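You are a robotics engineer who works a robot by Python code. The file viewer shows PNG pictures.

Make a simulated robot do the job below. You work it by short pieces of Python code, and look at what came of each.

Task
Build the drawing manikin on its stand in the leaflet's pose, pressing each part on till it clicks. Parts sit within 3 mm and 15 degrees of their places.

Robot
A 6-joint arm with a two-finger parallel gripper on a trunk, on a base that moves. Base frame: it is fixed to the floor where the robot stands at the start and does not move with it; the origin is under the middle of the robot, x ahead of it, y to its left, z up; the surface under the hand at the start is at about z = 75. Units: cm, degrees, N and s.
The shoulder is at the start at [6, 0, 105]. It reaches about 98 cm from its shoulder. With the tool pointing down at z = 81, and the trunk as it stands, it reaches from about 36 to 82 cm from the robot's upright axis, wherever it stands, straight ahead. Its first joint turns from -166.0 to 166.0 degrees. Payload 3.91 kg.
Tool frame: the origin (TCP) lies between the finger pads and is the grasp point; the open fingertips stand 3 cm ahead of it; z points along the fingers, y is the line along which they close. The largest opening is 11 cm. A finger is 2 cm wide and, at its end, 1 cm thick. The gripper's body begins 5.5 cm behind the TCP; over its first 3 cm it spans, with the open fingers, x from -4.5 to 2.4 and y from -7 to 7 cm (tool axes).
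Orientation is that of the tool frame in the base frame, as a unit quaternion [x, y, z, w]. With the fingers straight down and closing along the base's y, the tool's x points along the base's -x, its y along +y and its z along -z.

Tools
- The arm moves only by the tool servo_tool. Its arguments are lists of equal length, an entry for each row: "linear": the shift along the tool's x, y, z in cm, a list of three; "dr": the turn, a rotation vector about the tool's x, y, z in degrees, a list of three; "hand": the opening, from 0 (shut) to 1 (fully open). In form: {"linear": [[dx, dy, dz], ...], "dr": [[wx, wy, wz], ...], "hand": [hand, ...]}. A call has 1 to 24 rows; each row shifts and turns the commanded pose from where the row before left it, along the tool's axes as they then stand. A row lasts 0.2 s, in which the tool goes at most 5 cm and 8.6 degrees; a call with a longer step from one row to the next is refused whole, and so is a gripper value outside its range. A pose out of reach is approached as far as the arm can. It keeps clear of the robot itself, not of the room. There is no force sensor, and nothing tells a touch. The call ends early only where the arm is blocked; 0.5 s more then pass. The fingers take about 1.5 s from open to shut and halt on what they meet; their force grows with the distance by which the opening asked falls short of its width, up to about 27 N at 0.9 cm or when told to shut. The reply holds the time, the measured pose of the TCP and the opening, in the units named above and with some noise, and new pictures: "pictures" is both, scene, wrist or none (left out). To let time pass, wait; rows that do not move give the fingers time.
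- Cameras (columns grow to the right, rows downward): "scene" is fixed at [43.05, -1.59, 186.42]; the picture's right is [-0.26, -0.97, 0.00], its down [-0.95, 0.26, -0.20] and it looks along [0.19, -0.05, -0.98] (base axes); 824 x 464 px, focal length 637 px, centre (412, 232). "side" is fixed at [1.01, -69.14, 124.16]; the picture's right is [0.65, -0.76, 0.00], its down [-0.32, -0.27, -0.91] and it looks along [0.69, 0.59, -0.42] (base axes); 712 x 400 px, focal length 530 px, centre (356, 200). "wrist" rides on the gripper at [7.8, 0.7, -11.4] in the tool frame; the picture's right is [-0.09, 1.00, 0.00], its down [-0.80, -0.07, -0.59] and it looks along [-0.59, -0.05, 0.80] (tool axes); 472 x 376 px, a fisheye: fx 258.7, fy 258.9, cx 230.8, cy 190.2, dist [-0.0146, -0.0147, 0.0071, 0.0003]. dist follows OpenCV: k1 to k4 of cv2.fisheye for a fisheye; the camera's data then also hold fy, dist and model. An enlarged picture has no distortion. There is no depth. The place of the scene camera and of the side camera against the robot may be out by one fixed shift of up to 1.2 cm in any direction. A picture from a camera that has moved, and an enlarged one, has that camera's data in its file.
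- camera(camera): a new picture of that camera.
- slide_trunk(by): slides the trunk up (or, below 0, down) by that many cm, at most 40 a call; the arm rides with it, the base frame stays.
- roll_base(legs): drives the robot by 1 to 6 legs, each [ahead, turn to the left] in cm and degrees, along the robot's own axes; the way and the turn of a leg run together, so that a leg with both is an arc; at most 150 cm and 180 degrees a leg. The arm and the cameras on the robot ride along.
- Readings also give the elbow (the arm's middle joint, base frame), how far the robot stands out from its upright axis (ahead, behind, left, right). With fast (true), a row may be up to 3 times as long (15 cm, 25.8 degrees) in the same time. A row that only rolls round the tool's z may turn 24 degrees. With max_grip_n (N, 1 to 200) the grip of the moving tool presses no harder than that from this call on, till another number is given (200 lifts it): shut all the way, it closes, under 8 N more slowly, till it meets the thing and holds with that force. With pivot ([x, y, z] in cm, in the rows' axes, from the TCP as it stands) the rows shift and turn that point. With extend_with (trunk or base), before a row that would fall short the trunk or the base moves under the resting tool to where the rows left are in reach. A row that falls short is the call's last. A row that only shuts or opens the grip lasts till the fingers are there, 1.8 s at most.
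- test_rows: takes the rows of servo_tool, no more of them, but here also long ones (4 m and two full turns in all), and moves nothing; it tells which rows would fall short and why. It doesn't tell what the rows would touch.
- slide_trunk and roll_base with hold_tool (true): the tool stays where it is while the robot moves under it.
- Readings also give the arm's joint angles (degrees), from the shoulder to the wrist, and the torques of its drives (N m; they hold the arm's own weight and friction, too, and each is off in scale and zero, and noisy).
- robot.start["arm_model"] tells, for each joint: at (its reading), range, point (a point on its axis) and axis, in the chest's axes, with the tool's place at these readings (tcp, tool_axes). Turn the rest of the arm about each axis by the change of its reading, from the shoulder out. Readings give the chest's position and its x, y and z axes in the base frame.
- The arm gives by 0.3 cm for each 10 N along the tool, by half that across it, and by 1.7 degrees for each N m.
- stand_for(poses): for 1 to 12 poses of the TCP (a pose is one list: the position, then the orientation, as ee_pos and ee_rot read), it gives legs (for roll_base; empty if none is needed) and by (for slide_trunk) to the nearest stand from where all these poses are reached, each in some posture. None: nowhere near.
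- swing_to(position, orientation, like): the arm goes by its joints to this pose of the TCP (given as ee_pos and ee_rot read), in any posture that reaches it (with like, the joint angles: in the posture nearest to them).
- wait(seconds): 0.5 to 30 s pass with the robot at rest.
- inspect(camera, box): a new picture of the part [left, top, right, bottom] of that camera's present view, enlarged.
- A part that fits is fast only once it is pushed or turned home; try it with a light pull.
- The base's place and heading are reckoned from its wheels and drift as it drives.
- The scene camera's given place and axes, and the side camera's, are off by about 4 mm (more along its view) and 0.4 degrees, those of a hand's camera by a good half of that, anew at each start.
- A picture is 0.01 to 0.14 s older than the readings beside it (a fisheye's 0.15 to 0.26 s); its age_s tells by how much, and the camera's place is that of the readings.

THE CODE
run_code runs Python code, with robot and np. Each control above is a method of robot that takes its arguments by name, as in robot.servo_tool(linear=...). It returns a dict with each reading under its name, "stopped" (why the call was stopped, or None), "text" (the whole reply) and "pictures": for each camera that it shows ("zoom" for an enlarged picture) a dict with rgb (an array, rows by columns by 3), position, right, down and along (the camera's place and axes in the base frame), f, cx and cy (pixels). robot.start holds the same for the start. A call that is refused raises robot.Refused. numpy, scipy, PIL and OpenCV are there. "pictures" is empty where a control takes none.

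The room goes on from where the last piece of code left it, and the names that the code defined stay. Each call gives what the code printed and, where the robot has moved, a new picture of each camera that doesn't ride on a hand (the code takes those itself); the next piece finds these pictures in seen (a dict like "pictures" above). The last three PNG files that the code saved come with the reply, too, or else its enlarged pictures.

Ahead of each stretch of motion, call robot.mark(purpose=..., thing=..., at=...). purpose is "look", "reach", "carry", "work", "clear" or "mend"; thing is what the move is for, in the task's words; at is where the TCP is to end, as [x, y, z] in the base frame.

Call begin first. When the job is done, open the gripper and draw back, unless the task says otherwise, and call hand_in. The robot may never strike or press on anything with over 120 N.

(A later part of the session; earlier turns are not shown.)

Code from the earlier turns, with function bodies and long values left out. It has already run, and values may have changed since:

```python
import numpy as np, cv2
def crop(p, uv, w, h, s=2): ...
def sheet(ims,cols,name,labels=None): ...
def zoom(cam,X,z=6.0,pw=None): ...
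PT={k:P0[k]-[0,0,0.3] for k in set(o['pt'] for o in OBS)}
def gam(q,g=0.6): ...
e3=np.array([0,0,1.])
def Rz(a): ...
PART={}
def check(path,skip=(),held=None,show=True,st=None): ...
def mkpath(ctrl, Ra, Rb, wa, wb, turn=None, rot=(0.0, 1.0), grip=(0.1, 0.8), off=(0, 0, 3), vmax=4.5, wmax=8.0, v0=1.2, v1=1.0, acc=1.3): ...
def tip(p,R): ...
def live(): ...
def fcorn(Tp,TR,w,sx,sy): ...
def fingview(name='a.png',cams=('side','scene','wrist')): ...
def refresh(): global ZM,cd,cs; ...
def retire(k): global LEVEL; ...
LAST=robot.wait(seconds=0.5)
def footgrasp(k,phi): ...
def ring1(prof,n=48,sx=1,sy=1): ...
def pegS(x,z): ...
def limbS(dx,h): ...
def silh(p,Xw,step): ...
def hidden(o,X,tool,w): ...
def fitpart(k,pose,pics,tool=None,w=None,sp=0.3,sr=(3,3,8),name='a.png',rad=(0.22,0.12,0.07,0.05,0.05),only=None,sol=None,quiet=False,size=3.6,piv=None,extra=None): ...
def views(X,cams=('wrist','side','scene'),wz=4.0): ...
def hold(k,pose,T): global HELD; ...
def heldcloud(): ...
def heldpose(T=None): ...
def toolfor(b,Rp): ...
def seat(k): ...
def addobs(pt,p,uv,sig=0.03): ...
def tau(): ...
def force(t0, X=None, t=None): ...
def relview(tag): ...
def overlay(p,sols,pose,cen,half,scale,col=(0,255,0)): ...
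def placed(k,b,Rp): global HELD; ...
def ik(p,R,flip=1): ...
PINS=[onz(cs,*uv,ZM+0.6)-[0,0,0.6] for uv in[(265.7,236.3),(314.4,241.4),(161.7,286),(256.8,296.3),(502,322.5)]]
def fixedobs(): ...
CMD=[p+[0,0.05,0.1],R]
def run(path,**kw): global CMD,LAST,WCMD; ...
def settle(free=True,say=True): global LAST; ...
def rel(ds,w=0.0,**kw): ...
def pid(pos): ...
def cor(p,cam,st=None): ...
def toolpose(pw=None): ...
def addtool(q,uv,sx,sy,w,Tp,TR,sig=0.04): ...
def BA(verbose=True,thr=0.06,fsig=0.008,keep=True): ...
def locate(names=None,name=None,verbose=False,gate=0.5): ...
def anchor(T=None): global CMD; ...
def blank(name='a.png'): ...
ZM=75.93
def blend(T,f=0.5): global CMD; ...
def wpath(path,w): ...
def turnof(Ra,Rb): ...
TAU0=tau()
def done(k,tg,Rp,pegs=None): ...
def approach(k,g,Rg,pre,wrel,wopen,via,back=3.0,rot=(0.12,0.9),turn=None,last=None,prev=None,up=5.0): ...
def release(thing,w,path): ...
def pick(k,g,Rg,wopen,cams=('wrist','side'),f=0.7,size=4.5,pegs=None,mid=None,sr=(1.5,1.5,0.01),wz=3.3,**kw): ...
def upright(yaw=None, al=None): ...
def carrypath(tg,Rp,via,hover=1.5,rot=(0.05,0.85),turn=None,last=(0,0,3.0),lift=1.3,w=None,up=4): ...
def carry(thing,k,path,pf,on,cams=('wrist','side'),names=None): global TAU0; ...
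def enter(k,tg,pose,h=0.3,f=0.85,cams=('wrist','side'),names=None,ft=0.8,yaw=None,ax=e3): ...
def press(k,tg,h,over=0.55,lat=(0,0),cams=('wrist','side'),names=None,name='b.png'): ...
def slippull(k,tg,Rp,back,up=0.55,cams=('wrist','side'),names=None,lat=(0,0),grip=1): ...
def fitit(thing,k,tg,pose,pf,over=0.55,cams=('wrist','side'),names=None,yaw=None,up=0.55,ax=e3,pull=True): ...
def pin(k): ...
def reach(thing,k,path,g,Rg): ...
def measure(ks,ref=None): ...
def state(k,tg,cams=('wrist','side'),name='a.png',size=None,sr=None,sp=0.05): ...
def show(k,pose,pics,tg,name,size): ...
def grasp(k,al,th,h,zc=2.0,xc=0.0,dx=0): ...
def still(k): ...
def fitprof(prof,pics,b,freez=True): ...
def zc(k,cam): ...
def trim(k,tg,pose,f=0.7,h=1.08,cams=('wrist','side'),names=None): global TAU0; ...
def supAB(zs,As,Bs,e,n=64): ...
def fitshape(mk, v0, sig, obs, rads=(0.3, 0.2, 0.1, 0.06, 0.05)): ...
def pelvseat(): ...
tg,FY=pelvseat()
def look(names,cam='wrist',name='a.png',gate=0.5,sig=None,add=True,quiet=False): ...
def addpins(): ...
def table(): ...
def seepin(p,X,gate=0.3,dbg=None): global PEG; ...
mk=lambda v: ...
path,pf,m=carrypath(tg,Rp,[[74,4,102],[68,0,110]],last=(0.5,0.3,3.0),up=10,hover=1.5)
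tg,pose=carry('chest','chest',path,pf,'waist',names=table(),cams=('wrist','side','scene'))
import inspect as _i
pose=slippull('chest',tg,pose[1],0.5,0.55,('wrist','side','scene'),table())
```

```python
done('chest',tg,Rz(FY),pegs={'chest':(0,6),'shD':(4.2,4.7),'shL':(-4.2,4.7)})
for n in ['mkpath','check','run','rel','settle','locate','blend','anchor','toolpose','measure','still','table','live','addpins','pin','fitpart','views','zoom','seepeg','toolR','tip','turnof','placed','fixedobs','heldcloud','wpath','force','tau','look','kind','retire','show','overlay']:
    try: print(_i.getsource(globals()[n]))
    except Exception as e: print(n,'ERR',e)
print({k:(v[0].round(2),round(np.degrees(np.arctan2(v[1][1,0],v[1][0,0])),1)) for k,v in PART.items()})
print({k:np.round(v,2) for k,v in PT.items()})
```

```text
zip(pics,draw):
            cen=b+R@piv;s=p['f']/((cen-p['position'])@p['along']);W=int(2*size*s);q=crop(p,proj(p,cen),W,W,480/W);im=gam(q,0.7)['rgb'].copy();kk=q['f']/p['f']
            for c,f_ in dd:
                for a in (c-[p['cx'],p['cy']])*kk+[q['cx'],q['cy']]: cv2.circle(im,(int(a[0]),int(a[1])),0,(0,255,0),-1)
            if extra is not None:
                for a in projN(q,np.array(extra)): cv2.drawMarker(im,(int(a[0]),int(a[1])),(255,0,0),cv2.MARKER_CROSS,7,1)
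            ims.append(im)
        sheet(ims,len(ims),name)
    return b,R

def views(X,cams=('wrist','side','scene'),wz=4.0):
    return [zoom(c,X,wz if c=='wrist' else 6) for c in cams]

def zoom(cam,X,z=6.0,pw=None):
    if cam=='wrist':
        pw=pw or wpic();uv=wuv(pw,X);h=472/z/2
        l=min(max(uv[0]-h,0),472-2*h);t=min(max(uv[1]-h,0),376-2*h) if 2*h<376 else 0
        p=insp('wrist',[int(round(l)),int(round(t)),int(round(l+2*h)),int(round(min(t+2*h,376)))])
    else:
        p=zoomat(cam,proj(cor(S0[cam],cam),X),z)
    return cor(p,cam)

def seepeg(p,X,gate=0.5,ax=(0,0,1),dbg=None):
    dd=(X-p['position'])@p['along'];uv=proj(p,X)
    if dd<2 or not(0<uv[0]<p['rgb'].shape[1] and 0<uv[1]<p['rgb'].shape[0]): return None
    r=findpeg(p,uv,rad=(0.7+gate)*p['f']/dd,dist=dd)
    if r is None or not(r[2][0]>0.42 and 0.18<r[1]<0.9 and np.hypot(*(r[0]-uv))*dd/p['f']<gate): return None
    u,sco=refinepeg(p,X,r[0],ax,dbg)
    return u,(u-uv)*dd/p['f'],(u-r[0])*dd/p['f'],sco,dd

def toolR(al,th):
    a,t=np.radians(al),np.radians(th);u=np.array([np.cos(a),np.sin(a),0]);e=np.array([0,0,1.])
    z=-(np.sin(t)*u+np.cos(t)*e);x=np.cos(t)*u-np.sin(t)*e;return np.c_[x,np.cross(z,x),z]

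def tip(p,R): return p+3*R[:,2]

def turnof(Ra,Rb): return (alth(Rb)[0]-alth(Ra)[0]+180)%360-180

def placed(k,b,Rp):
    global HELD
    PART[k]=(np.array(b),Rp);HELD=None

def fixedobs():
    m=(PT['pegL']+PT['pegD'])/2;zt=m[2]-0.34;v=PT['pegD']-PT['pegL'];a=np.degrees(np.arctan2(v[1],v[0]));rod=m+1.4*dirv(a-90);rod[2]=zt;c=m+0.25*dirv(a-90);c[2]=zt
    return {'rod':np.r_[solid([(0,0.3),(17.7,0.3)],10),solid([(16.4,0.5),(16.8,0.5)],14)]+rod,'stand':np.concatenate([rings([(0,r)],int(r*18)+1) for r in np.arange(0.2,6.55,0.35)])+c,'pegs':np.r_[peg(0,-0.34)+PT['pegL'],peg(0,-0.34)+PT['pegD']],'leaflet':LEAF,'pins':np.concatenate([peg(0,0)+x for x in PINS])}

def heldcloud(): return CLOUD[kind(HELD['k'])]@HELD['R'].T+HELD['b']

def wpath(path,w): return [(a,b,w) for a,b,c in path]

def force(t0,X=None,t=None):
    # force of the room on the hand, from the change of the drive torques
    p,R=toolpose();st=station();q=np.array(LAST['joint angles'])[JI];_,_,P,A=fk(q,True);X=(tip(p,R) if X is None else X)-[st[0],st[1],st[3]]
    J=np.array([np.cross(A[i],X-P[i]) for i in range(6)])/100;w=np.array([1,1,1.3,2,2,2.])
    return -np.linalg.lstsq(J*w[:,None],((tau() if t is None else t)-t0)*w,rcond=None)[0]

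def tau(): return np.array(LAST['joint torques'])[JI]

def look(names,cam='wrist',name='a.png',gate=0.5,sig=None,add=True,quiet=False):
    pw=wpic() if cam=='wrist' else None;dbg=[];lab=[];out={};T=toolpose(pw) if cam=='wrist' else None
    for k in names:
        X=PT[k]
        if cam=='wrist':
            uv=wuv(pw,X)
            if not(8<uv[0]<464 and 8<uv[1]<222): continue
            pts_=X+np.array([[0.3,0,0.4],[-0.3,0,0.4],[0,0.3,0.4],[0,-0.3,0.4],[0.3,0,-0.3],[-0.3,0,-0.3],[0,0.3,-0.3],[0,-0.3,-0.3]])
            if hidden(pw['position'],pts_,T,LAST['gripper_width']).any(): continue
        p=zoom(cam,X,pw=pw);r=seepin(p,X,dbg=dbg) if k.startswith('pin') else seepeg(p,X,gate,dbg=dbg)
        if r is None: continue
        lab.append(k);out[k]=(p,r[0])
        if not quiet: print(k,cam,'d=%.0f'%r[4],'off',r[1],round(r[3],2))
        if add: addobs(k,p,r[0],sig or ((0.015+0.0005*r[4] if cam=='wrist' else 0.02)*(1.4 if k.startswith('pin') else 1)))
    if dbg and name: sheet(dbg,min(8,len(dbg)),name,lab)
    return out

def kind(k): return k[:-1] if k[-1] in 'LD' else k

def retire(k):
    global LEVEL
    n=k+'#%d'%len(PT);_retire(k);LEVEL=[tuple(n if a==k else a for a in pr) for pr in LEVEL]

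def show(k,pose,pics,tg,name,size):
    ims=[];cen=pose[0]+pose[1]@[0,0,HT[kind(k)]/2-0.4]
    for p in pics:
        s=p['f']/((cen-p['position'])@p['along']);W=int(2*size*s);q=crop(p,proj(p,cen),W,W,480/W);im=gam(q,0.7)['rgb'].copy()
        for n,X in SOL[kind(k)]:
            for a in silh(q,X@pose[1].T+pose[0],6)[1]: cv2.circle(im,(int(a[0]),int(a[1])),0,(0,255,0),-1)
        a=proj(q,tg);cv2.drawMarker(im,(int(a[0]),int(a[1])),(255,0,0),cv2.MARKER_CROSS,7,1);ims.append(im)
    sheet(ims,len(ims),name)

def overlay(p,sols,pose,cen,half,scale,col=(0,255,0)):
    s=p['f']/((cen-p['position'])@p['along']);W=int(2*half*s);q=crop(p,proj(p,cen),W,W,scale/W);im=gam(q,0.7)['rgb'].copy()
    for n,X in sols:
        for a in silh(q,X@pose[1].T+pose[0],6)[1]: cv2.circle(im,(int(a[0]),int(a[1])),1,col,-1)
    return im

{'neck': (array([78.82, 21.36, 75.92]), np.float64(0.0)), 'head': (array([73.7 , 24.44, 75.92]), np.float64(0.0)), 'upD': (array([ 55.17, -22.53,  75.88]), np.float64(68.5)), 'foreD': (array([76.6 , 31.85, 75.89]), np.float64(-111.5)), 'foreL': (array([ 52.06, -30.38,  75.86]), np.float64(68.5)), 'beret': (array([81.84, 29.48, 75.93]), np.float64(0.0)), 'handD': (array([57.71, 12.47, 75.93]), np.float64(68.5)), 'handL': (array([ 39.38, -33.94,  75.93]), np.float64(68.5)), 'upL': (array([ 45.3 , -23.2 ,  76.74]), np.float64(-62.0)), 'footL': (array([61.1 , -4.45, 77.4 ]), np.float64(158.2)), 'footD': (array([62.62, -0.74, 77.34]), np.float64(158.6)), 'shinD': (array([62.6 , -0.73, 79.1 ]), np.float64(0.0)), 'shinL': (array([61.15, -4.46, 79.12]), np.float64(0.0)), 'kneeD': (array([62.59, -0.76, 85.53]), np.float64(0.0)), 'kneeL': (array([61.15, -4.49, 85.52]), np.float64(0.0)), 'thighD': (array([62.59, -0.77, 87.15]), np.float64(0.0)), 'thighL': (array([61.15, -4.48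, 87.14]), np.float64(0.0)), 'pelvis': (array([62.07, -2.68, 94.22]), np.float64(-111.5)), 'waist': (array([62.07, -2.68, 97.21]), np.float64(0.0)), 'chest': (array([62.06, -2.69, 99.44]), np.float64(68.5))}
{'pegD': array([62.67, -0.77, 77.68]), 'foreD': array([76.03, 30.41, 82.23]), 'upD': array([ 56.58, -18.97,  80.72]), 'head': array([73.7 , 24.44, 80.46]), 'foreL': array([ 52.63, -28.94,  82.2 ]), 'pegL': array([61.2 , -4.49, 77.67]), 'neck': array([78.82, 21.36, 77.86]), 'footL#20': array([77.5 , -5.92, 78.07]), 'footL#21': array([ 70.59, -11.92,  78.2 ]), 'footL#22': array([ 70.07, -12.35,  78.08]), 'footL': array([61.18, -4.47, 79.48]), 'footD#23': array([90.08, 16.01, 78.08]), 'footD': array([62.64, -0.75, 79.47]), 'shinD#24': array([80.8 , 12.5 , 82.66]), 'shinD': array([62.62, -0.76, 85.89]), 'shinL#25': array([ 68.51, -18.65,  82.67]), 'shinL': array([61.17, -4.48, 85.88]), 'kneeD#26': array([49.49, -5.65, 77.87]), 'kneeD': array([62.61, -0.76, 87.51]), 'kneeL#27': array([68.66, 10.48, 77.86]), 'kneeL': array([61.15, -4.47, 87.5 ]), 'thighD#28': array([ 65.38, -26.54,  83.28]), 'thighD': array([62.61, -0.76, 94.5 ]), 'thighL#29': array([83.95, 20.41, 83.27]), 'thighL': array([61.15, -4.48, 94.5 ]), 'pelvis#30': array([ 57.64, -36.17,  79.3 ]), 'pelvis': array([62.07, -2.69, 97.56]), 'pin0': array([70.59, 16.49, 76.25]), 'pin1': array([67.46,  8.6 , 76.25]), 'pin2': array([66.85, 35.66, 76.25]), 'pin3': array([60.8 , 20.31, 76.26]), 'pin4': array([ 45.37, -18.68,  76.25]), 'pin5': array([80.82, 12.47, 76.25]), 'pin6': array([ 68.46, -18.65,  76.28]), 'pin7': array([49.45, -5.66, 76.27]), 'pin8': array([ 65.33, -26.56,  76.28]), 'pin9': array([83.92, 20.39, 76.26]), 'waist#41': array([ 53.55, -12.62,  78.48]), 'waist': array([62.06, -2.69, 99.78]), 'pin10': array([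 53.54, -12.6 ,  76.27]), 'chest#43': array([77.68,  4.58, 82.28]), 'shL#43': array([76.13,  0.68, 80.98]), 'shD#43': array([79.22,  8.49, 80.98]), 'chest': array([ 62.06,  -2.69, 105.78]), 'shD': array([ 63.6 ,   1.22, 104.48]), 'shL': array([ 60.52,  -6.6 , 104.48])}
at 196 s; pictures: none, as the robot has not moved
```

```python
PINS.append(np.array([PT['chest#43'][0],PT['chest#43'][1],ZM]))
g,Rg=grasp('neck',125,15,0.95,2.5,0.3);pre=g-3.0*Rg[:,2]+0.3*e3
t0=tip(*CMD);print(t0,g,pre)
path=approach('neck',g,Rg,pre,5.2,3.6,[t0+[2,4,6],[72,15,103]],back=3.5,prev='chest',up=7)
print(np.array([tip(a,b) for a,b,c in path]).round(1))
```

```text
[ 62.03   -2.752 103.178] [79.065 21.017 76.463] [78.62  21.653 79.66 ]
clear: {'tip': (2.16, 'neck', 13), 'finger': (3.04, 'head', 13)} rows 13
  q min [-24  14  61 -16  65  84] max [ -3  45  82 -13 100 118] end [-24  45  68 -16  65  85] max step [4 4 6 0 6 6]
  from chest {'tip': 0.66, 'finger': 1.26}
clear: {'tip': (0.27, 'mat', 2), 'finger': (1.63, 'neck', 2), 'body': (3.37, 'head', 2), 'cam': (4.72, 'foreD', 2)} rows 2
  q min [-24  45  68 -17  61  85] max [-23  47  69 -16  65  86] end [-23  47  69 -17  61  86] max step [0 1 1 0 2 0]
[[ 62.   -2.8 103.2]
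 [ 62.3  -2.2 104.9]
 [ 63.2  -0.4 107.1]
 [ 65.2   3.2 107.4]
 [ 67.3   6.8 106.3]
 [ 69.3  10.1 104.3]
 [ 71.3  12.9 101.7]
 [ 73.1  15.3  98.6]
 [ 74.7  17.4  95.2]
 [ 76.3  19.1  91.5]
 [ 77.5  20.5  87.6]
 [ 78.3  21.3  83.9]
 [ 78.6  21.6  81.1]
 [ 78.6  21.7  79.7]]
at 196 s; pictures: none, as the robot has not moved
```

```python
release('chest',5.2,path)
T=reach('neck','neck',path,g,Rg)
print(addpins())
measure(['chest','shD','shL'])
print(still('neck'),PT['neck'],PART['neck'][0])
for k in('chest','shD','shL'): print(k,PT[k].round(2))
p1=zoom('side',PT['chest']-3*e3,4);p2=zoom('scene',PT['chest'],5);p3=zoom('wrist',PT['neck'],2.5)
sheet([cv2.resize(gam(p,0.8)['rgb'],(int(480*p['rgb'].shape[1]/p['rgb'].shape[0]),480))[:,:] if 0 else gam(crop(p,np.array(p['rgb'].shape[1::-1])/2,min(p['rgb'].shape[:2]),min(p['rgb'].shape[:2]),480/min(p['rgb'].shape[:2])),0.8)['rgb'] for p in(p1,p2,p3)],3,'a.png')
```

```text
t 200.0 at [78.088 22.068 82.713] -cmd [-0.09 -0.22  0.15] ee-cmd [ 0.11 -0.14 -0.07] ang [0.12 0.07 0.1 ] w 3.68 zt 87.99 q [-23.3  45.6  67.3 -16.   64.8  84.8]
located by ['foreD', 'head', 'pin0', 'pin1', 'pin3'] shift [ 0.16  0.04 -0.04] ee [ 0.19  0.08 -0.22] true-cmd [ 0.07 -0.18  0.11]
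['pin7', 'pin9', 'pin10']
chest views 2 from stand [-0.01 -0.13 28.09]
shD views 2 from stand [ 4.19 -0.13 26.77]
shL views 2 from stand [-4.2  -0.13 26.82]
wrist sees neck [-0.01  0.03]
True [78.817 21.355 77.859] [78.817 21.355 75.919]
chest [ 62.05  -2.68 105.77]
shD [ 63.59   1.22 104.44]
shL [ 60.51  -6.59 104.49]
at 200 s; pictures: scene, side, a.png
```

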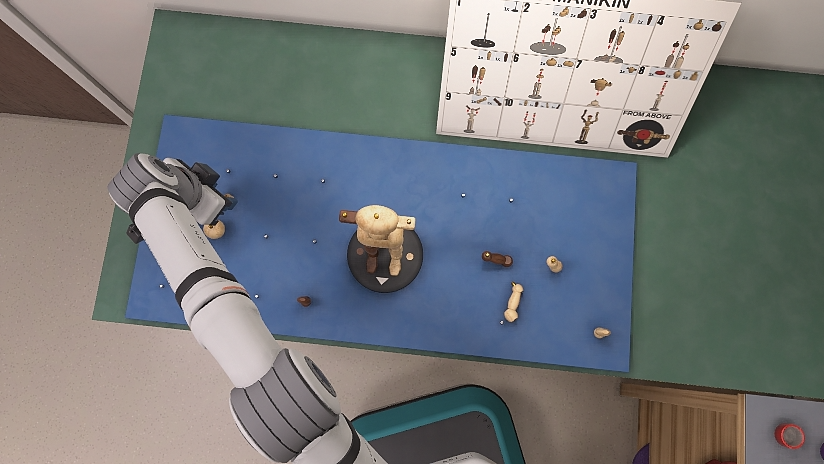

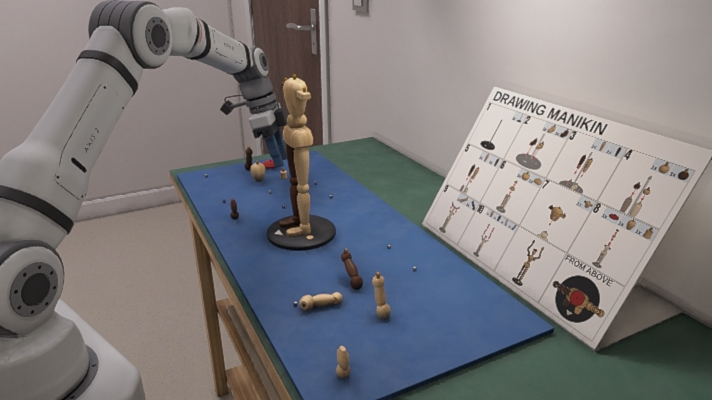

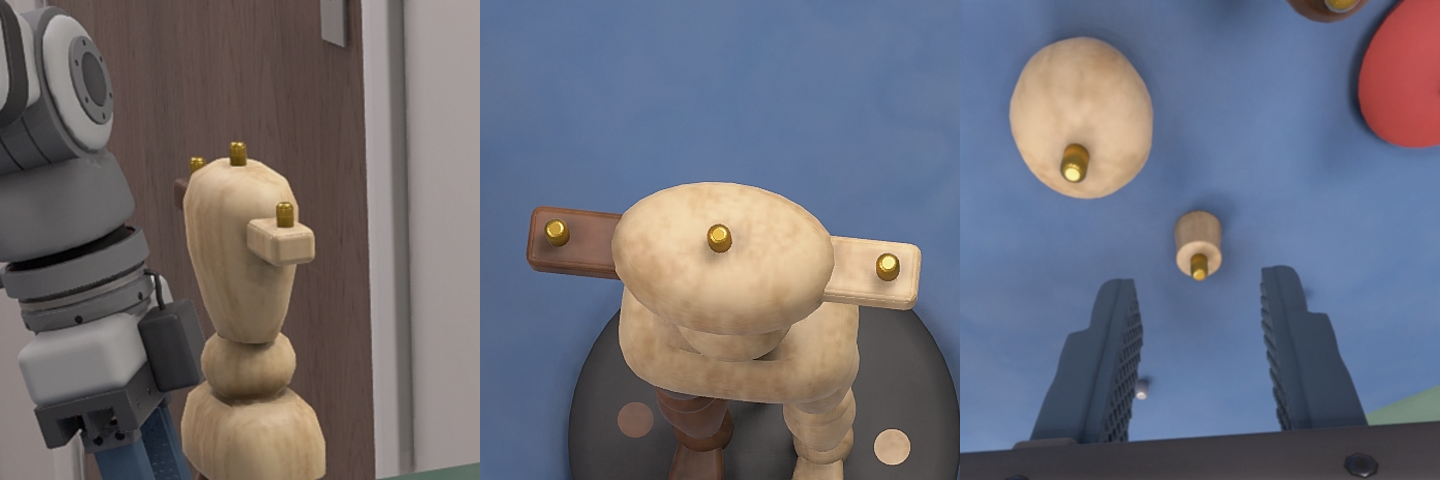

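```python
T=pick('neck',g,Rg,3.6,size=2.8,wz=4)
PINS.append(np.array([*PT[[n for n in PT if n.startswith('neck#')][0]][:2],ZM]))
CMD[0]=CMD[0]+0.4*(T[0]-CMD[0])
tg=seat('chest');Rp=upright(al=120)
path,pf,mc=carrypath(tg,Rp,[[76,18,98],[68,7,113]],hover=1.4,last=(1,1.5,4.0),up=6)
print(np.array([tip(a,b) for a,b,c in path]).round(1),mc)
```

```text
t 202.5 at [78.641 21.45  79.499] -cmd [ 0.02 -0.2   0.14] ee-cmd [ 0.11 -0.04 -0.07] ang [-0.22  0.27  0.08] w 1.48 zt 87.99 q [-22.8  47.7  68.6 -16.9  61.8  85.5]
located by ['foreD', 'head', 'pin0', 'pin1', 'pin9'] shift [-0.03  0.07 -0.13] ee [ 0.09  0.16 -0.21] true-cmd [-0.01 -0.13  0.01]
neck fit base [78.789 21.29  75.918] shift [-0.029 -0.064 -0.001] turn [ 0.  -0.1  0. ] tilt [-0.1 -0. ] yaw -0.0 sd [0.02 0.03 0.03] [1.1 1.  0. ] med|e| 0.007
in hand [0.61  0.035 3.409]
clear: {'tip': (1.05, 'pins', 0), 'finger': (2.81, 'head', 0), 'body': (4.63, 'head', 0), 'held': (0.81, 'pins', 0)} rows 14
  q min [-23   7  62 -17  63  64] max [ -3  47  85 -14  92  85] end [ -3   7  85 -14  82  64] max step [3 4 6 0 4 3]
clear: {'tip': (0.28, 'chest', 0), 'finger': (2.1, 'chest', 0)} rows 1
  q min [ -3   6  87 -14  80  64] max [ -3   6  87 -14  80  64] end [ -3   6  87 -14  80  64] max step [0 0 0 0 0 0]
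  lean [120.  15.]
[[ 79.1  21.   76.5]
 [ 79.1  21.   77.8]
 [ 79.   20.9  80.1]
 [ 78.7  20.6  83.5]
 [ 78.   19.8  87.6]
 [ 77.   18.8  91.7]
 [ 75.9  17.5  95.5]
 [ 74.6  15.9  99.2]
 [ 73.1  14.  102.6]
 [ 71.5  11.7 105.8]
 [ 69.6   9.  108.5]
 [ 67.6   5.9 110.5]
 [ 65.5   2.3 111.2]
 [ 63.7  -0.8 110.3]
 [ 62.7  -2.5 108.6]
 [ 62.3  -3.1 107.4]] 0.8073744738127787
at 203 s; pictures: scene, side, a.png
```

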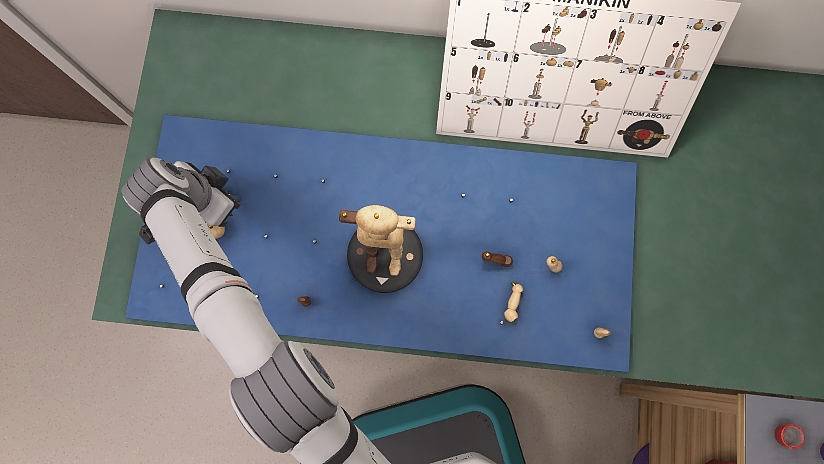

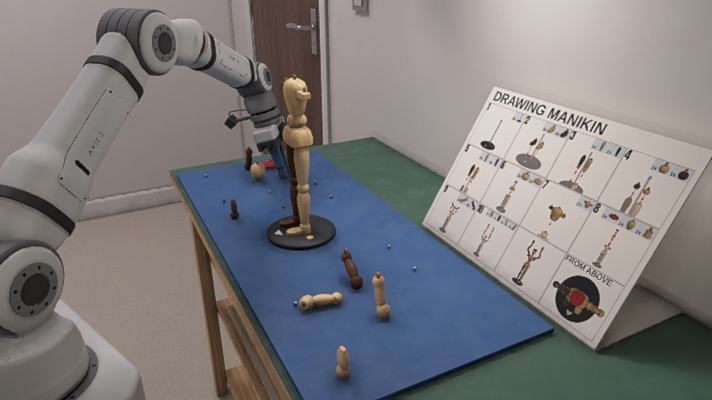

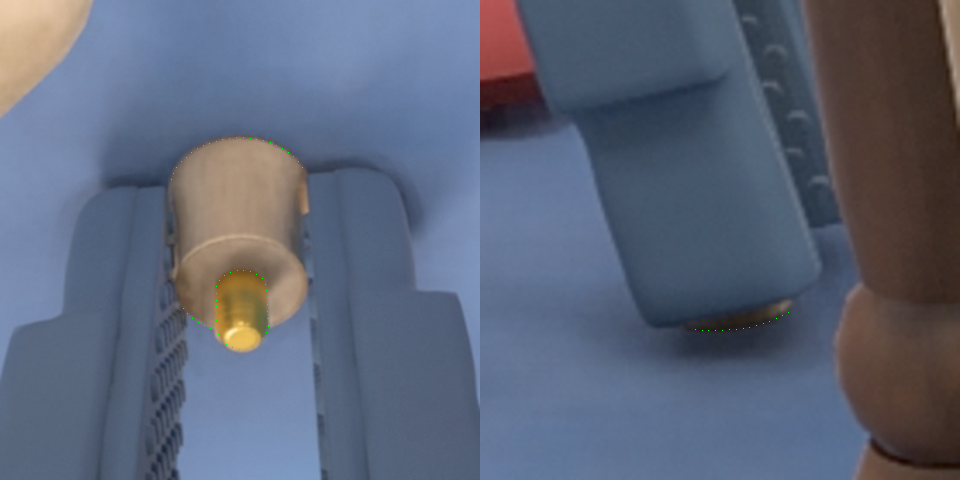

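```python
NM=table()+['shD','shL']
tg,pose=carry('neck','neck',path,pf,'chest',cams=('wrist','side'),names=NM)
```

```text
t 206.5 at [ 61.596  -2.381 110.265] -cmd [-0.29  0.06 -0.01] ee-cmd [-0.19  0.12 -0.22] ang [-0.03  0.32  0.  ] w 1.48 zt 87.99 q [ -3.    6.6  85.2 -13.7  82.1  64.2]
located by ['upD', 'foreL', 'pin4', 'pin5', 'pin11', 'pin12', 'shD'] shift [ 0.09  0.01 -0.07] ee [ 0.1   0.06 -0.21] true-cmd [-0.2   0.07 -0.08]
hand says [-0.23  0.06  1.32] part says [-0.26  0.12  1.35] tilt [ 0.4 -0.2] yaw -5.1
at 206 s; pictures: scene, side, a.png
```

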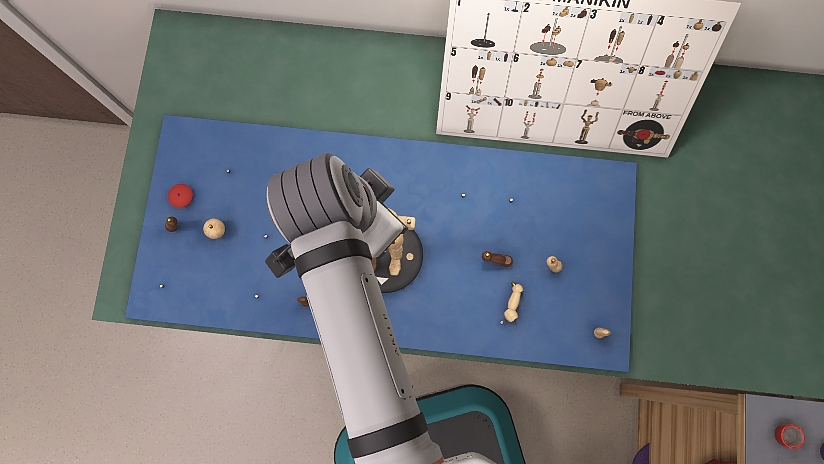

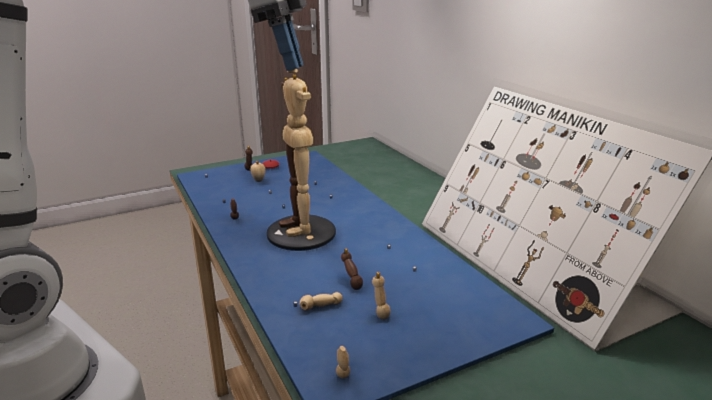

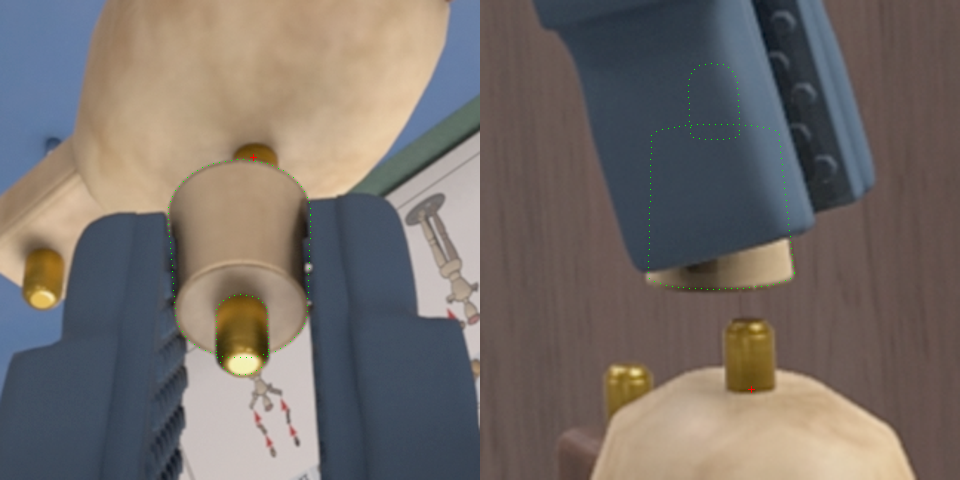

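```python
pose=trim('neck',tg,pose,f=0.8,names=NM)
blend(toolpose(),0.95)
if np.hypot(*(pose[0]-tg)[:2])<0.2:
    pose=enter('neck',tg,pose,names=NM);F=force(TAU0);h=pose[0][2]-tg[2]
    if h<0.55 and F[2]<4.5 and np.hypot(*(pose[0]-tg)[:2])<0.16:
        robot.mark(purpose='work',thing='neck',at=pf.round(2).tolist())
        pose,F=press('neck',tg,h,0.35,(0,0),('wrist','side'),table())
```

```text
in hand [0.665 0.036 3.357]
t 207.7 at [ 61.806  -2.459 109.898] -cmd [-0.29  0.08 -0.11] ee-cmd [-0.2   0.23 -0.2 ] ang [-0.02  0.25 -0.12] w 1.48 zt 87.99 q [ -2.9   6.9  85.2 -13.7  81.8  64.2]
  res 381 foreL wrist [0.031 0.052]
  res 383 pin5 wrist [ 0.034 -0.056]
located by ['upD', 'foreL', 'pin4', 'pin5', 'pin11', 'pin12', 'shD'] shift [0.09 0.04 0.01] ee [ 0.09  0.15 -0.1 ] true-cmd [-0.2   0.12 -0.09]
hand says [-0.05  0.08  1.07] part says [-0.05  0.08  1.08] tilt [ 0.2 -0.1] yaw -5.2
in hand [0.669 0.038 3.343]
t 209.1 at [ 61.914  -2.554 109.148] -cmd [-0.03 -0.06  0.01] ee-cmd [ 0.07 -0.04  0.02] ang [ 0.   -0.22  0.03] w 1.48 zt 87.99 q [ -2.8   6.7  86.5 -13.9  80.2  64.5]
  res 383 pin5 wrist [ 0.025 -0.057]
located by ['upD', 'foreL', 'pin4', 'pin5', 'pin11', 'pin12', 'shD'] shift [0.08 0.01 0.09] ee [0.1  0.02 0.01] true-cmd [ 0.05 -0.05  0.1 ]
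F [-0.6  0.4  0.7]
hand says [ 0.07 -0.04  0.41] part says [ 0.06 -0.04  0.43] tilt [0.  0.2] yaw -5.2
t 210.5 at [ 61.821  -2.497 108.933] -cmd [-0.12 -0.01  0.58] ee-cmd [0.09 0.15 0.43] ang [-0.23 -0.3   0.07] w 1.48 zt 87.99 q [ -3.    6.8  87.1 -14.1  79.6  64.8]
located by ['upD', 'foreL', 'pin4', 'pin5', 'pin11', 'pin12'] shift [ 0.14  0.1  -0.05] ee [ 0.21  0.16 -0.15] true-cmd [0.02 0.09 0.53]
pressed F [-1.9 -0.8  7. ]
hand says [0.04 0.09 0.05] part says [0.04 0.05 0.05] tilt [-0.1  0.7] yaw -5.1
at 210 s; pictures: scene, side, a.png, b.png
```

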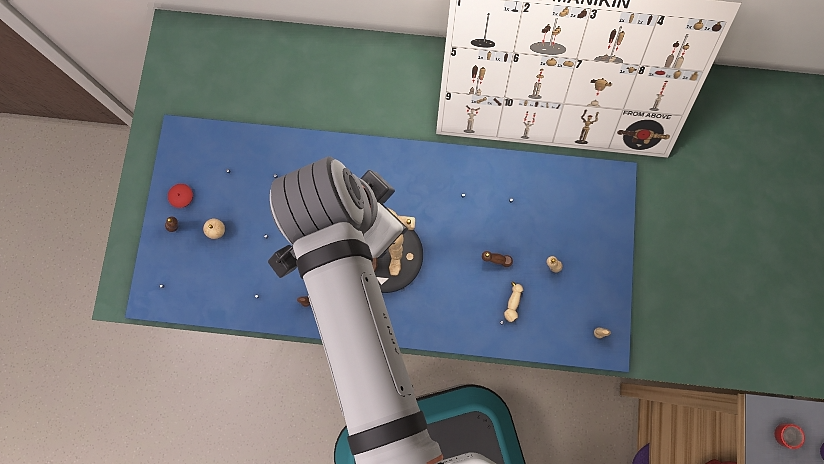

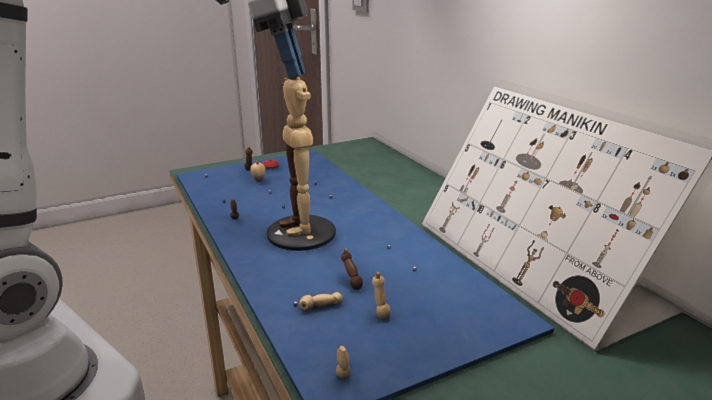

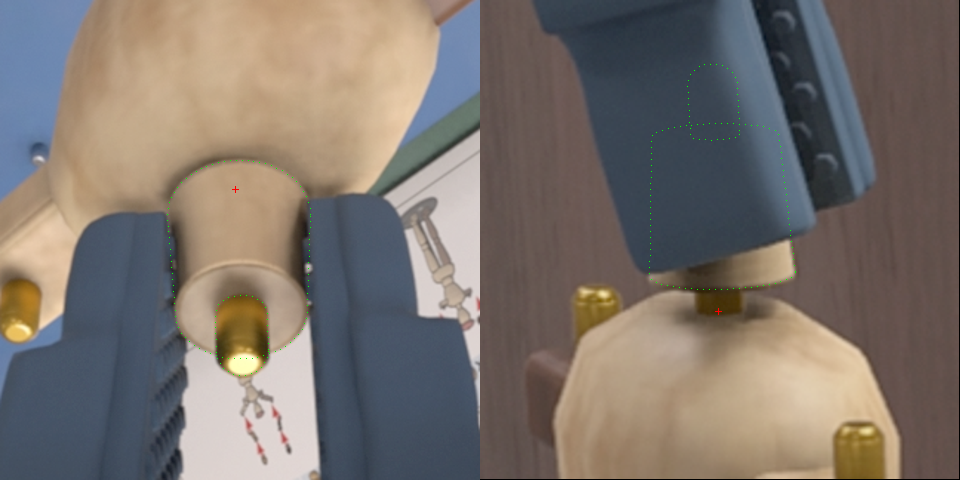

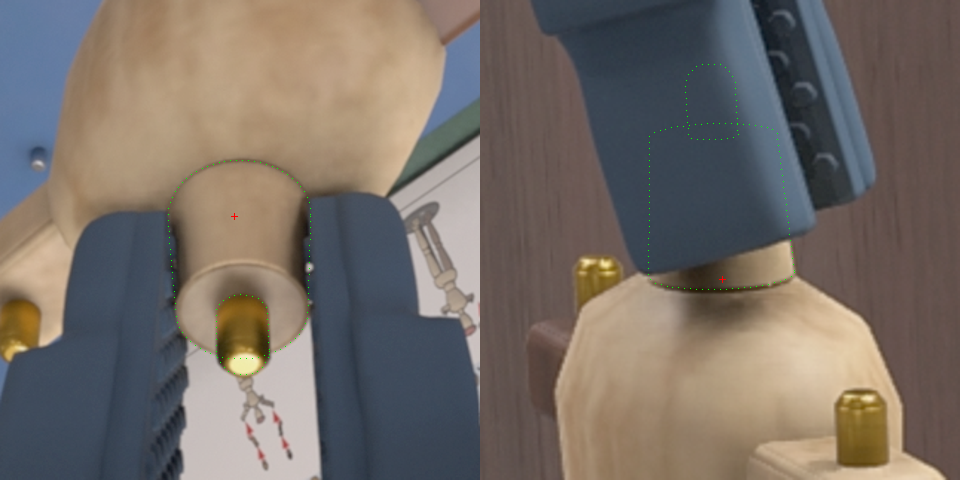

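```python
pose=slippull('neck',tg,pose[1],0.4,0.5,('wrist','side'),table())
```

```text
t 212.9 at [ 61.938  -2.476 109.275] -cmd [-0.01  0.01  0.02] ee-cmd [ 0.24  0.03 -0.03] ang [-0.23  0.06 -0.16] w 1.53 zt 87.99 q [ -3.    7.   86.3 -14.1  80.6  64.7]
located by ['upD', 'foreL', 'pin4', 'pin5', 'pin11', 'pin12'] shift [ 0.1   0.04 -0.06] ee [ 0.24  0.02 -0.06] true-cmd [ 0.09  0.05 -0.04]
pull F [-2.7 -1.7 -0.4] hand says [0.09 0.05 0.39]
part says [0.07 0.03 0.06] tilt [0.4 0.8] yaw -5.1
at 213 s; pictures: scene, side, a.png
```

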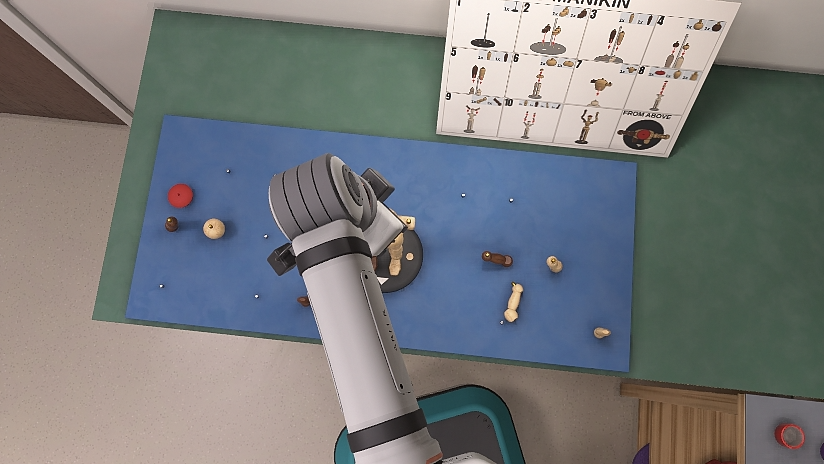

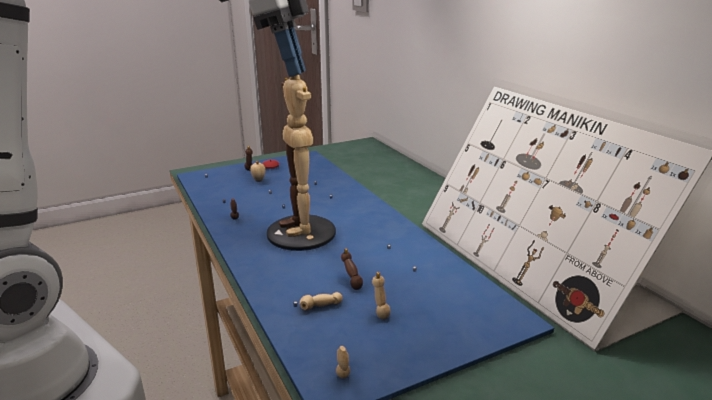

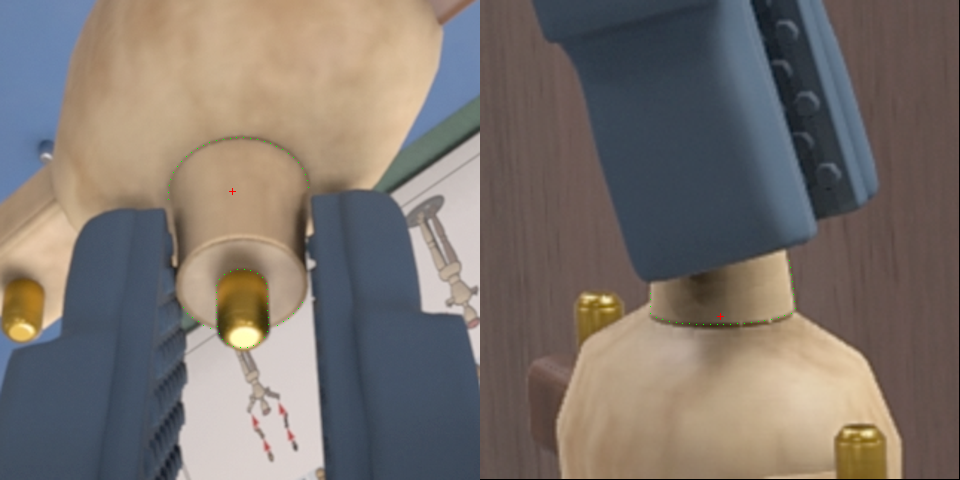

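```python
done('neck',tg+[0.02,0.01,0.02],Rz(0))
g,Rg=grasp('head',122,15,2.6,2.0,0.0);pre=g-4.2*Rg[:,2]+0.3*e3
t0=tip(*CMD);print(t0,g,pre)
path=approach('head',g,Rg,pre,3.0,5.4,[t0+[1.5,5,5],[70,19,104]],back=3.0,prev='neck',up=7)
print(np.array([tip(a,b) for a,b,c in path]).round(1))
```

```text
[ 62.309  -3.181 106.358] [73.839 24.223 77.553] [73.263 25.145 81.91 ]
clear: {'tip': (0.9, 'chest', 0), 'finger': (1.88, 'foreD', 13)} rows 13
  q min [-28   7  68 -16  66  64] max [ -3  40  87 -14  89  93] end [-28  40  75 -16  66  93] max step [4 3 5 0 4 4]
  from neck {'tip': 0.67, 'finger': 1.55}
clear: {'tip': (1.02, 'head', 3), 'finger': (1.19, 'foreD', 3), 'body': (2.46, 'foreD', 3)} rows 3
  q min [-28  40  75 -17  61  93] max [-27  42  77 -16  66  94] end [-27  42  77 -17  61  94] max step [0 1 1 0 2 0]
[[ 62.3  -3.2 106.4]
 [ 62.3  -2.5 108. ]
 [ 63.   -0.1 109.6]
 [ 64.5   3.8 109.6]
 [ 65.9   7.7 108.4]
 [ 67.3  11.5 106.6]
 [ 68.6  14.9 104.2]
 [ 69.9  17.9 101.2]
 [ 71.   20.4  97.8]
 [ 71.9  22.4  94. ]
 [ 72.6  23.9  90. ]
 [ 73.1  24.8  86.2]
 [ 73.2  25.1  83.4]
 [ 73.3  25.1  81.9]]
at 213 s; pictures: none, as the robot has not moved
```

```python
for al in(95,105,115):
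    g,Rg=grasp('head',al,15,2.6,2.0,0.0);pre=g-4.2*Rg[:,2]+0.3*e3
    print(al);check(mkpath([pre,g],Rg,Rg,5.2,5.2),skip=['head'])
```

```text
95
clear: {'tip': (1.36, 'mat', 3), 'finger': (2.87, 'foreD', 3), 'body': (2.75, 'foreD', 3)} rows 3
  q min [-28  45  65 -15  71 117] max [-27  46  70 -14  76 118] end [-27  46  70 -15  71 118] max step [0 1 2 0 2 0]
105
clear: {'tip': (1.36, 'mat', 3), 'finger': (2.31, 'foreD', 3), 'body': (2.54, 'foreD', 3)} rows 3
  q min [-28  43  69 -16  67 108] max [-27  45  72 -15  72 109] end [-27  45  72 -16  67 109] max step [0 1 1 0 2 0]
115
clear: {'tip': (1.36, 'mat', 3), 'finger': (1.63, 'foreD', 3), 'body': (2.44, 'foreD', 3)} rows 3
  q min [-28  41  72 -17  63 100] max [-27  43  75 -16  68 100] end [-27  43  75 -17  63 100] max step [0 1 1 0 2 0]
at 213 s; pictures: none, as the robot has not moved
```

```python
g,Rg=grasp('head',108,15,2.6,2.0,0.0);pre=g-4.2*Rg[:,2]+0.3*e3
path=approach('head',g,Rg,pre,3.0,5.2,[t0+[1.5,5,5],[70,19,104]],back=3.0,prev='neck',up=7)
release('neck',3.0,path)
T=reach('head','head',path,g,Rg)
print(addpins())
measure(['neck','shD','shL'])
print(still('head'),PT['head'],PART['head'][0])
def sq(p,gm=0.8,n=480):
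    m=min(p['rgb'].shape[:2]);return gam(crop(p,np.array(p['rgb'].shape[1::-1])/2,m,m,n/m),gm)['rgb']
sheet([sq(zoom('side',PT['neck']-1*e3,6)),sq(zoom('scene',PT['neck'],6)),sq(zoom('wrist',PT['head'],2.0))],3,'a.png')
```

```text
clear: {'tip': (0.9, 'chest', 0), 'finger': (2.61, 'foreD', 13)} rows 13
  q min [-28   7  65 -16  71  64] max [ -3  42  87 -14  90 106] end [-28  42  70 -16  71 106] max step [4 4 5 0 4 6]
  from neck {'tip': 0.67, 'finger': 1.55}
clear: {'tip': (0.92, 'head', 3), 'finger': (1.28, 'head', 3), 'body': (2.49, 'foreD', 3)} rows 3
  q min [-28  42  70 -16  66 106] max [-27  44  73 -16  71 106] end [-27  44  73 -16  66 106] max step [0 1 1 0 2 0]
t 217.3 at [73.38  25.928 84.836] -cmd [ 0.17 -0.04  0.03] ee-cmd [ 0.3   0.17 -0.05] ang [-0.03 -0.26  0.27] w 5.16 zt 87.99 q [-28.3  42.7  69.2 -15.9  71.2 105.7]
located by ['foreD', 'pin3', 'pin5', 'pin9'] shift [ 0.06  0.11 -0.03] ee [ 0.13  0.21 -0.08] true-cmd [ 0.23  0.07 -0.  ]
['pin7', 'pin9', 'pin10', 'pin13']
neck views 2 from stand [-0.01 -0.15 29.7 ]
shD views 7 from stand [ 4.18 -0.15 26.78]
shL views 4 from stand [-4.21 -0.15 26.82]
wrist sees head [ 0.01 -0.01]
True [73.702 24.444 80.459] [73.702 24.444 75.919]
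at 217 s; pictures: scene, side, a.png
```

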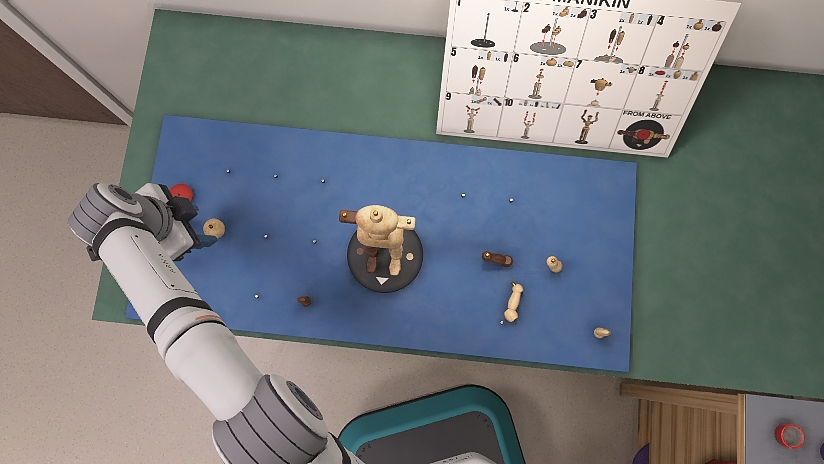

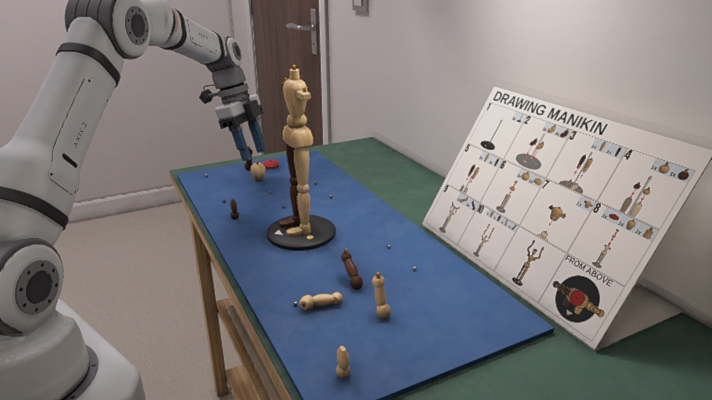

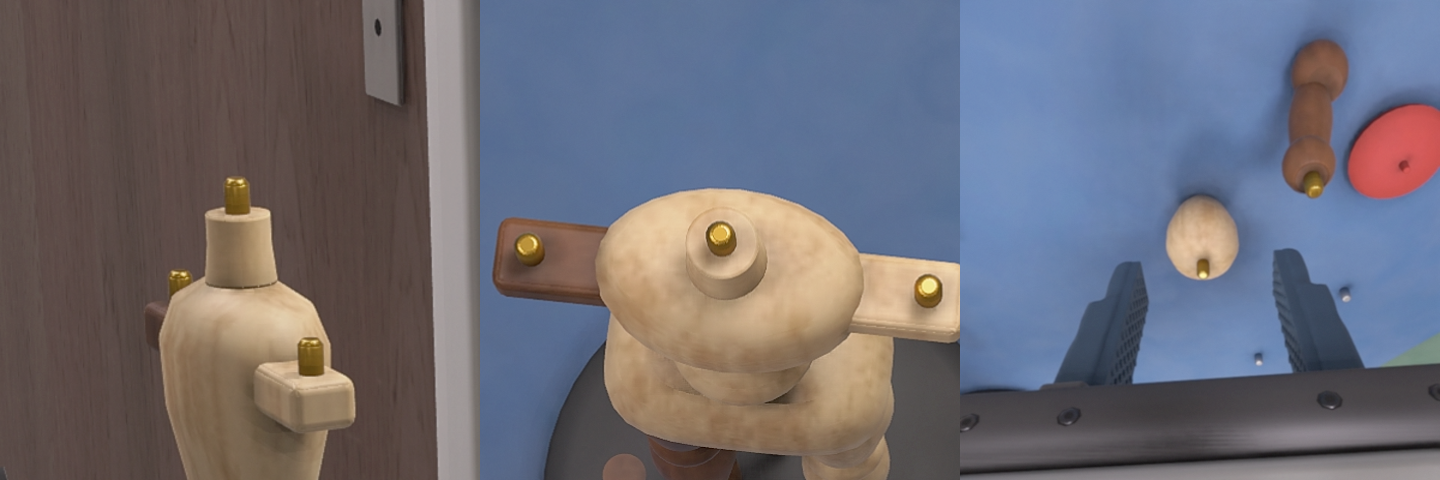

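```python
BP=[zoom('wrist',PART['beret'][0]+0.7*e3,5)];BT=[toolpose()]
FP=[zoom('wrist',PART['foreD'][0]+3*e3,3.5)];FT=[toolpose()]
T=pick('head',g,Rg,5.2,size=3.8,wz=3.3)
PINS.append(np.array([*PT[[n for n in PT if n.startswith('head#')][0]][:2],ZM]))
CMD[0]=CMD[0]+0.4*(T[0]-CMD[0])
tg=seat('neck');Rp=upright(al=110)
path,pf,mc=carrypath(tg+[0.15,-0.05,0],Rp,[[72,21,99],[67,8,116]],hover=1.4,last=(1,1.5,4.0),up=8)
print(np.array([tip(a,b) for a,b,c in path]).round(1),mc)
```

```text
t 219.6 at [73.57  24.826 80.487] -cmd [ 0.03 -0.11  0.04] ee-cmd [ 0.16  0.1  -0.01] ang [-0.26  0.21 -0.27] w 3.22 zt 87.99 q [-27.3  44.9  72.2 -16.3  66.6 106.7]
located by ['foreD', 'pin3', 'pin9'] shift [ 0.06  0.1  -0.01] ee [ 0.13  0.2  -0.05] true-cmd [ 0.09 -0.01  0.03]
head fit base [73.719 24.442 75.941] shift [ 0.018 -0.001  0.022] turn [-0.9  1.6 -0. ] tilt [1.6 0.9] yaw -0.0 sd [0.01 0.01 0.01] [0.5 0.4 0. ] med|e| 0.003
in hand [ 0.717 -0.039  4.505]
clear: {'tip': (2.42, 'neck', 14), 'finger': (2.55, 'foreD', 0), 'body': (3.77, 'foreD', 0), 'held': (0.75, 'neck', 14)} rows 14
  q min [-27   8  60 -16  67  73] max [ -3  44  80 -14  98 106] end [ -3   8  80 -14  87  73] max step [4 4 6 0 4 4]
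clear: {'tip': (1.5, 'neck', 0), 'finger': (3.37, 'neck', 0)} rows 1
  q min [ -3   7  82 -14  85  74] max [ -3   7  82 -14  85  74] end [ -3   7  82 -14  85  74] max step [0 0 0 0 0 0]
  lean [110.   14.8]
[[ 73.8  24.2  77.6]
 [ 73.8  24.2  78.9]
 [ 73.8  24.1  81.3]
 [ 73.6  23.9  84.9]
 [ 73.3  23.1  89.2]
 [ 72.7  21.9  93.3]
 [ 71.9  20.3  97.3]
 [ 71.1  18.4 101.1]
 [ 70.2  16.1 104.7]
 [ 69.1  13.5 108. ]
 [ 68.   10.5 110.9]
 [ 66.6   7.  113.1]
 [ 65.1   3.  114. ]
 [ 63.6  -0.5 113.1]
 [ 62.7  -2.4 111.4]
 [ 62.3  -3.  110.1]] 0.7496953484848724
at 220 s; pictures: scene, side, a.png
```

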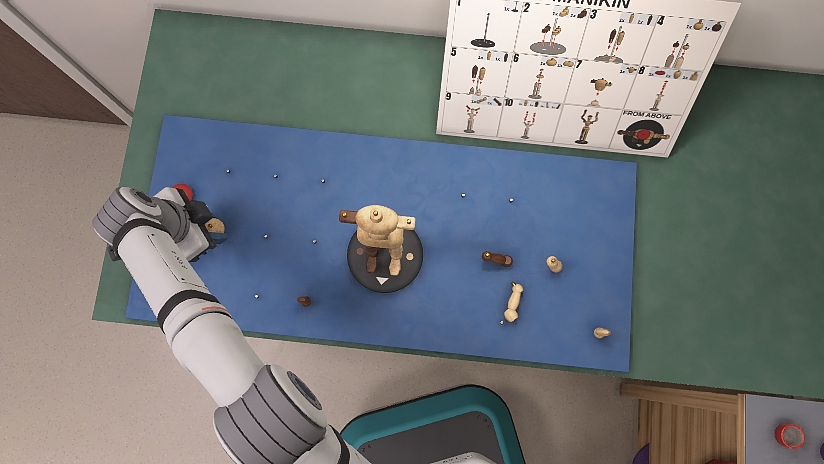

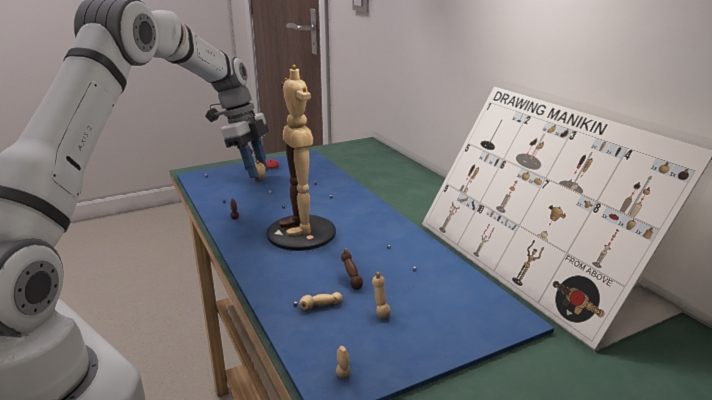

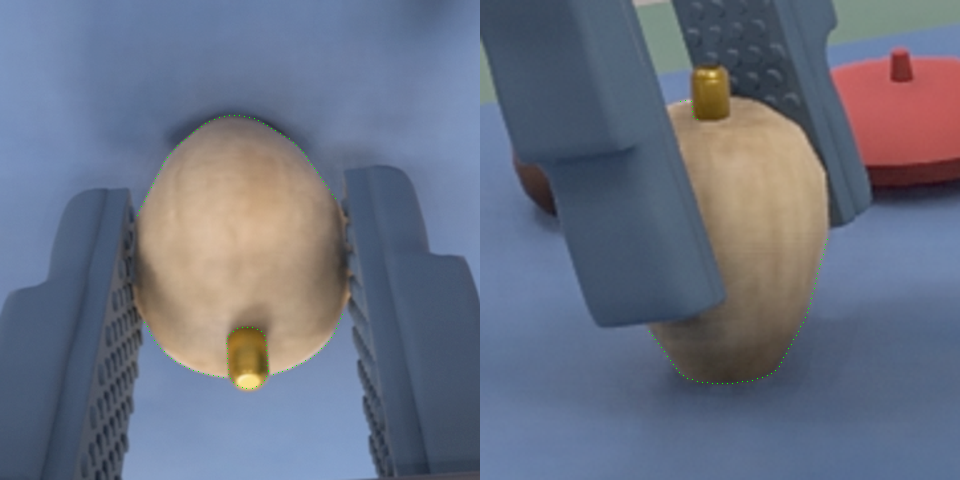

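```python
NM=table()+['shD','shL']
tg,pose=carry('head','head',path,pf,'neck',cams=('wrist','side'),names=NM)
```

```text
t 223.5 at [ 61.818  -2.314 112.923] -cmd [-0.17  0.03 -0.05] ee-cmd [ 0.09  0.08 -0.15] ang [-0.08  0.11 -0.52] w 3.22 zt 87.99 q [ -3.3   7.7  79.5 -13.9  87.2  74. ]
located by ['upD', 'foreL', 'pin4', 'pin11', 'pin12', 'shD'] shift [ 0.09  0.06 -0.01] ee [ 0.26  0.04 -0.09] true-cmd [-0.08  0.09 -0.06]
hand says [0.05 0.03 1.34] part says [0.02 0.05 1.37] tilt [0.4 0.6] yaw 1.7
at 224 s; pictures: scene, side, a.png
```

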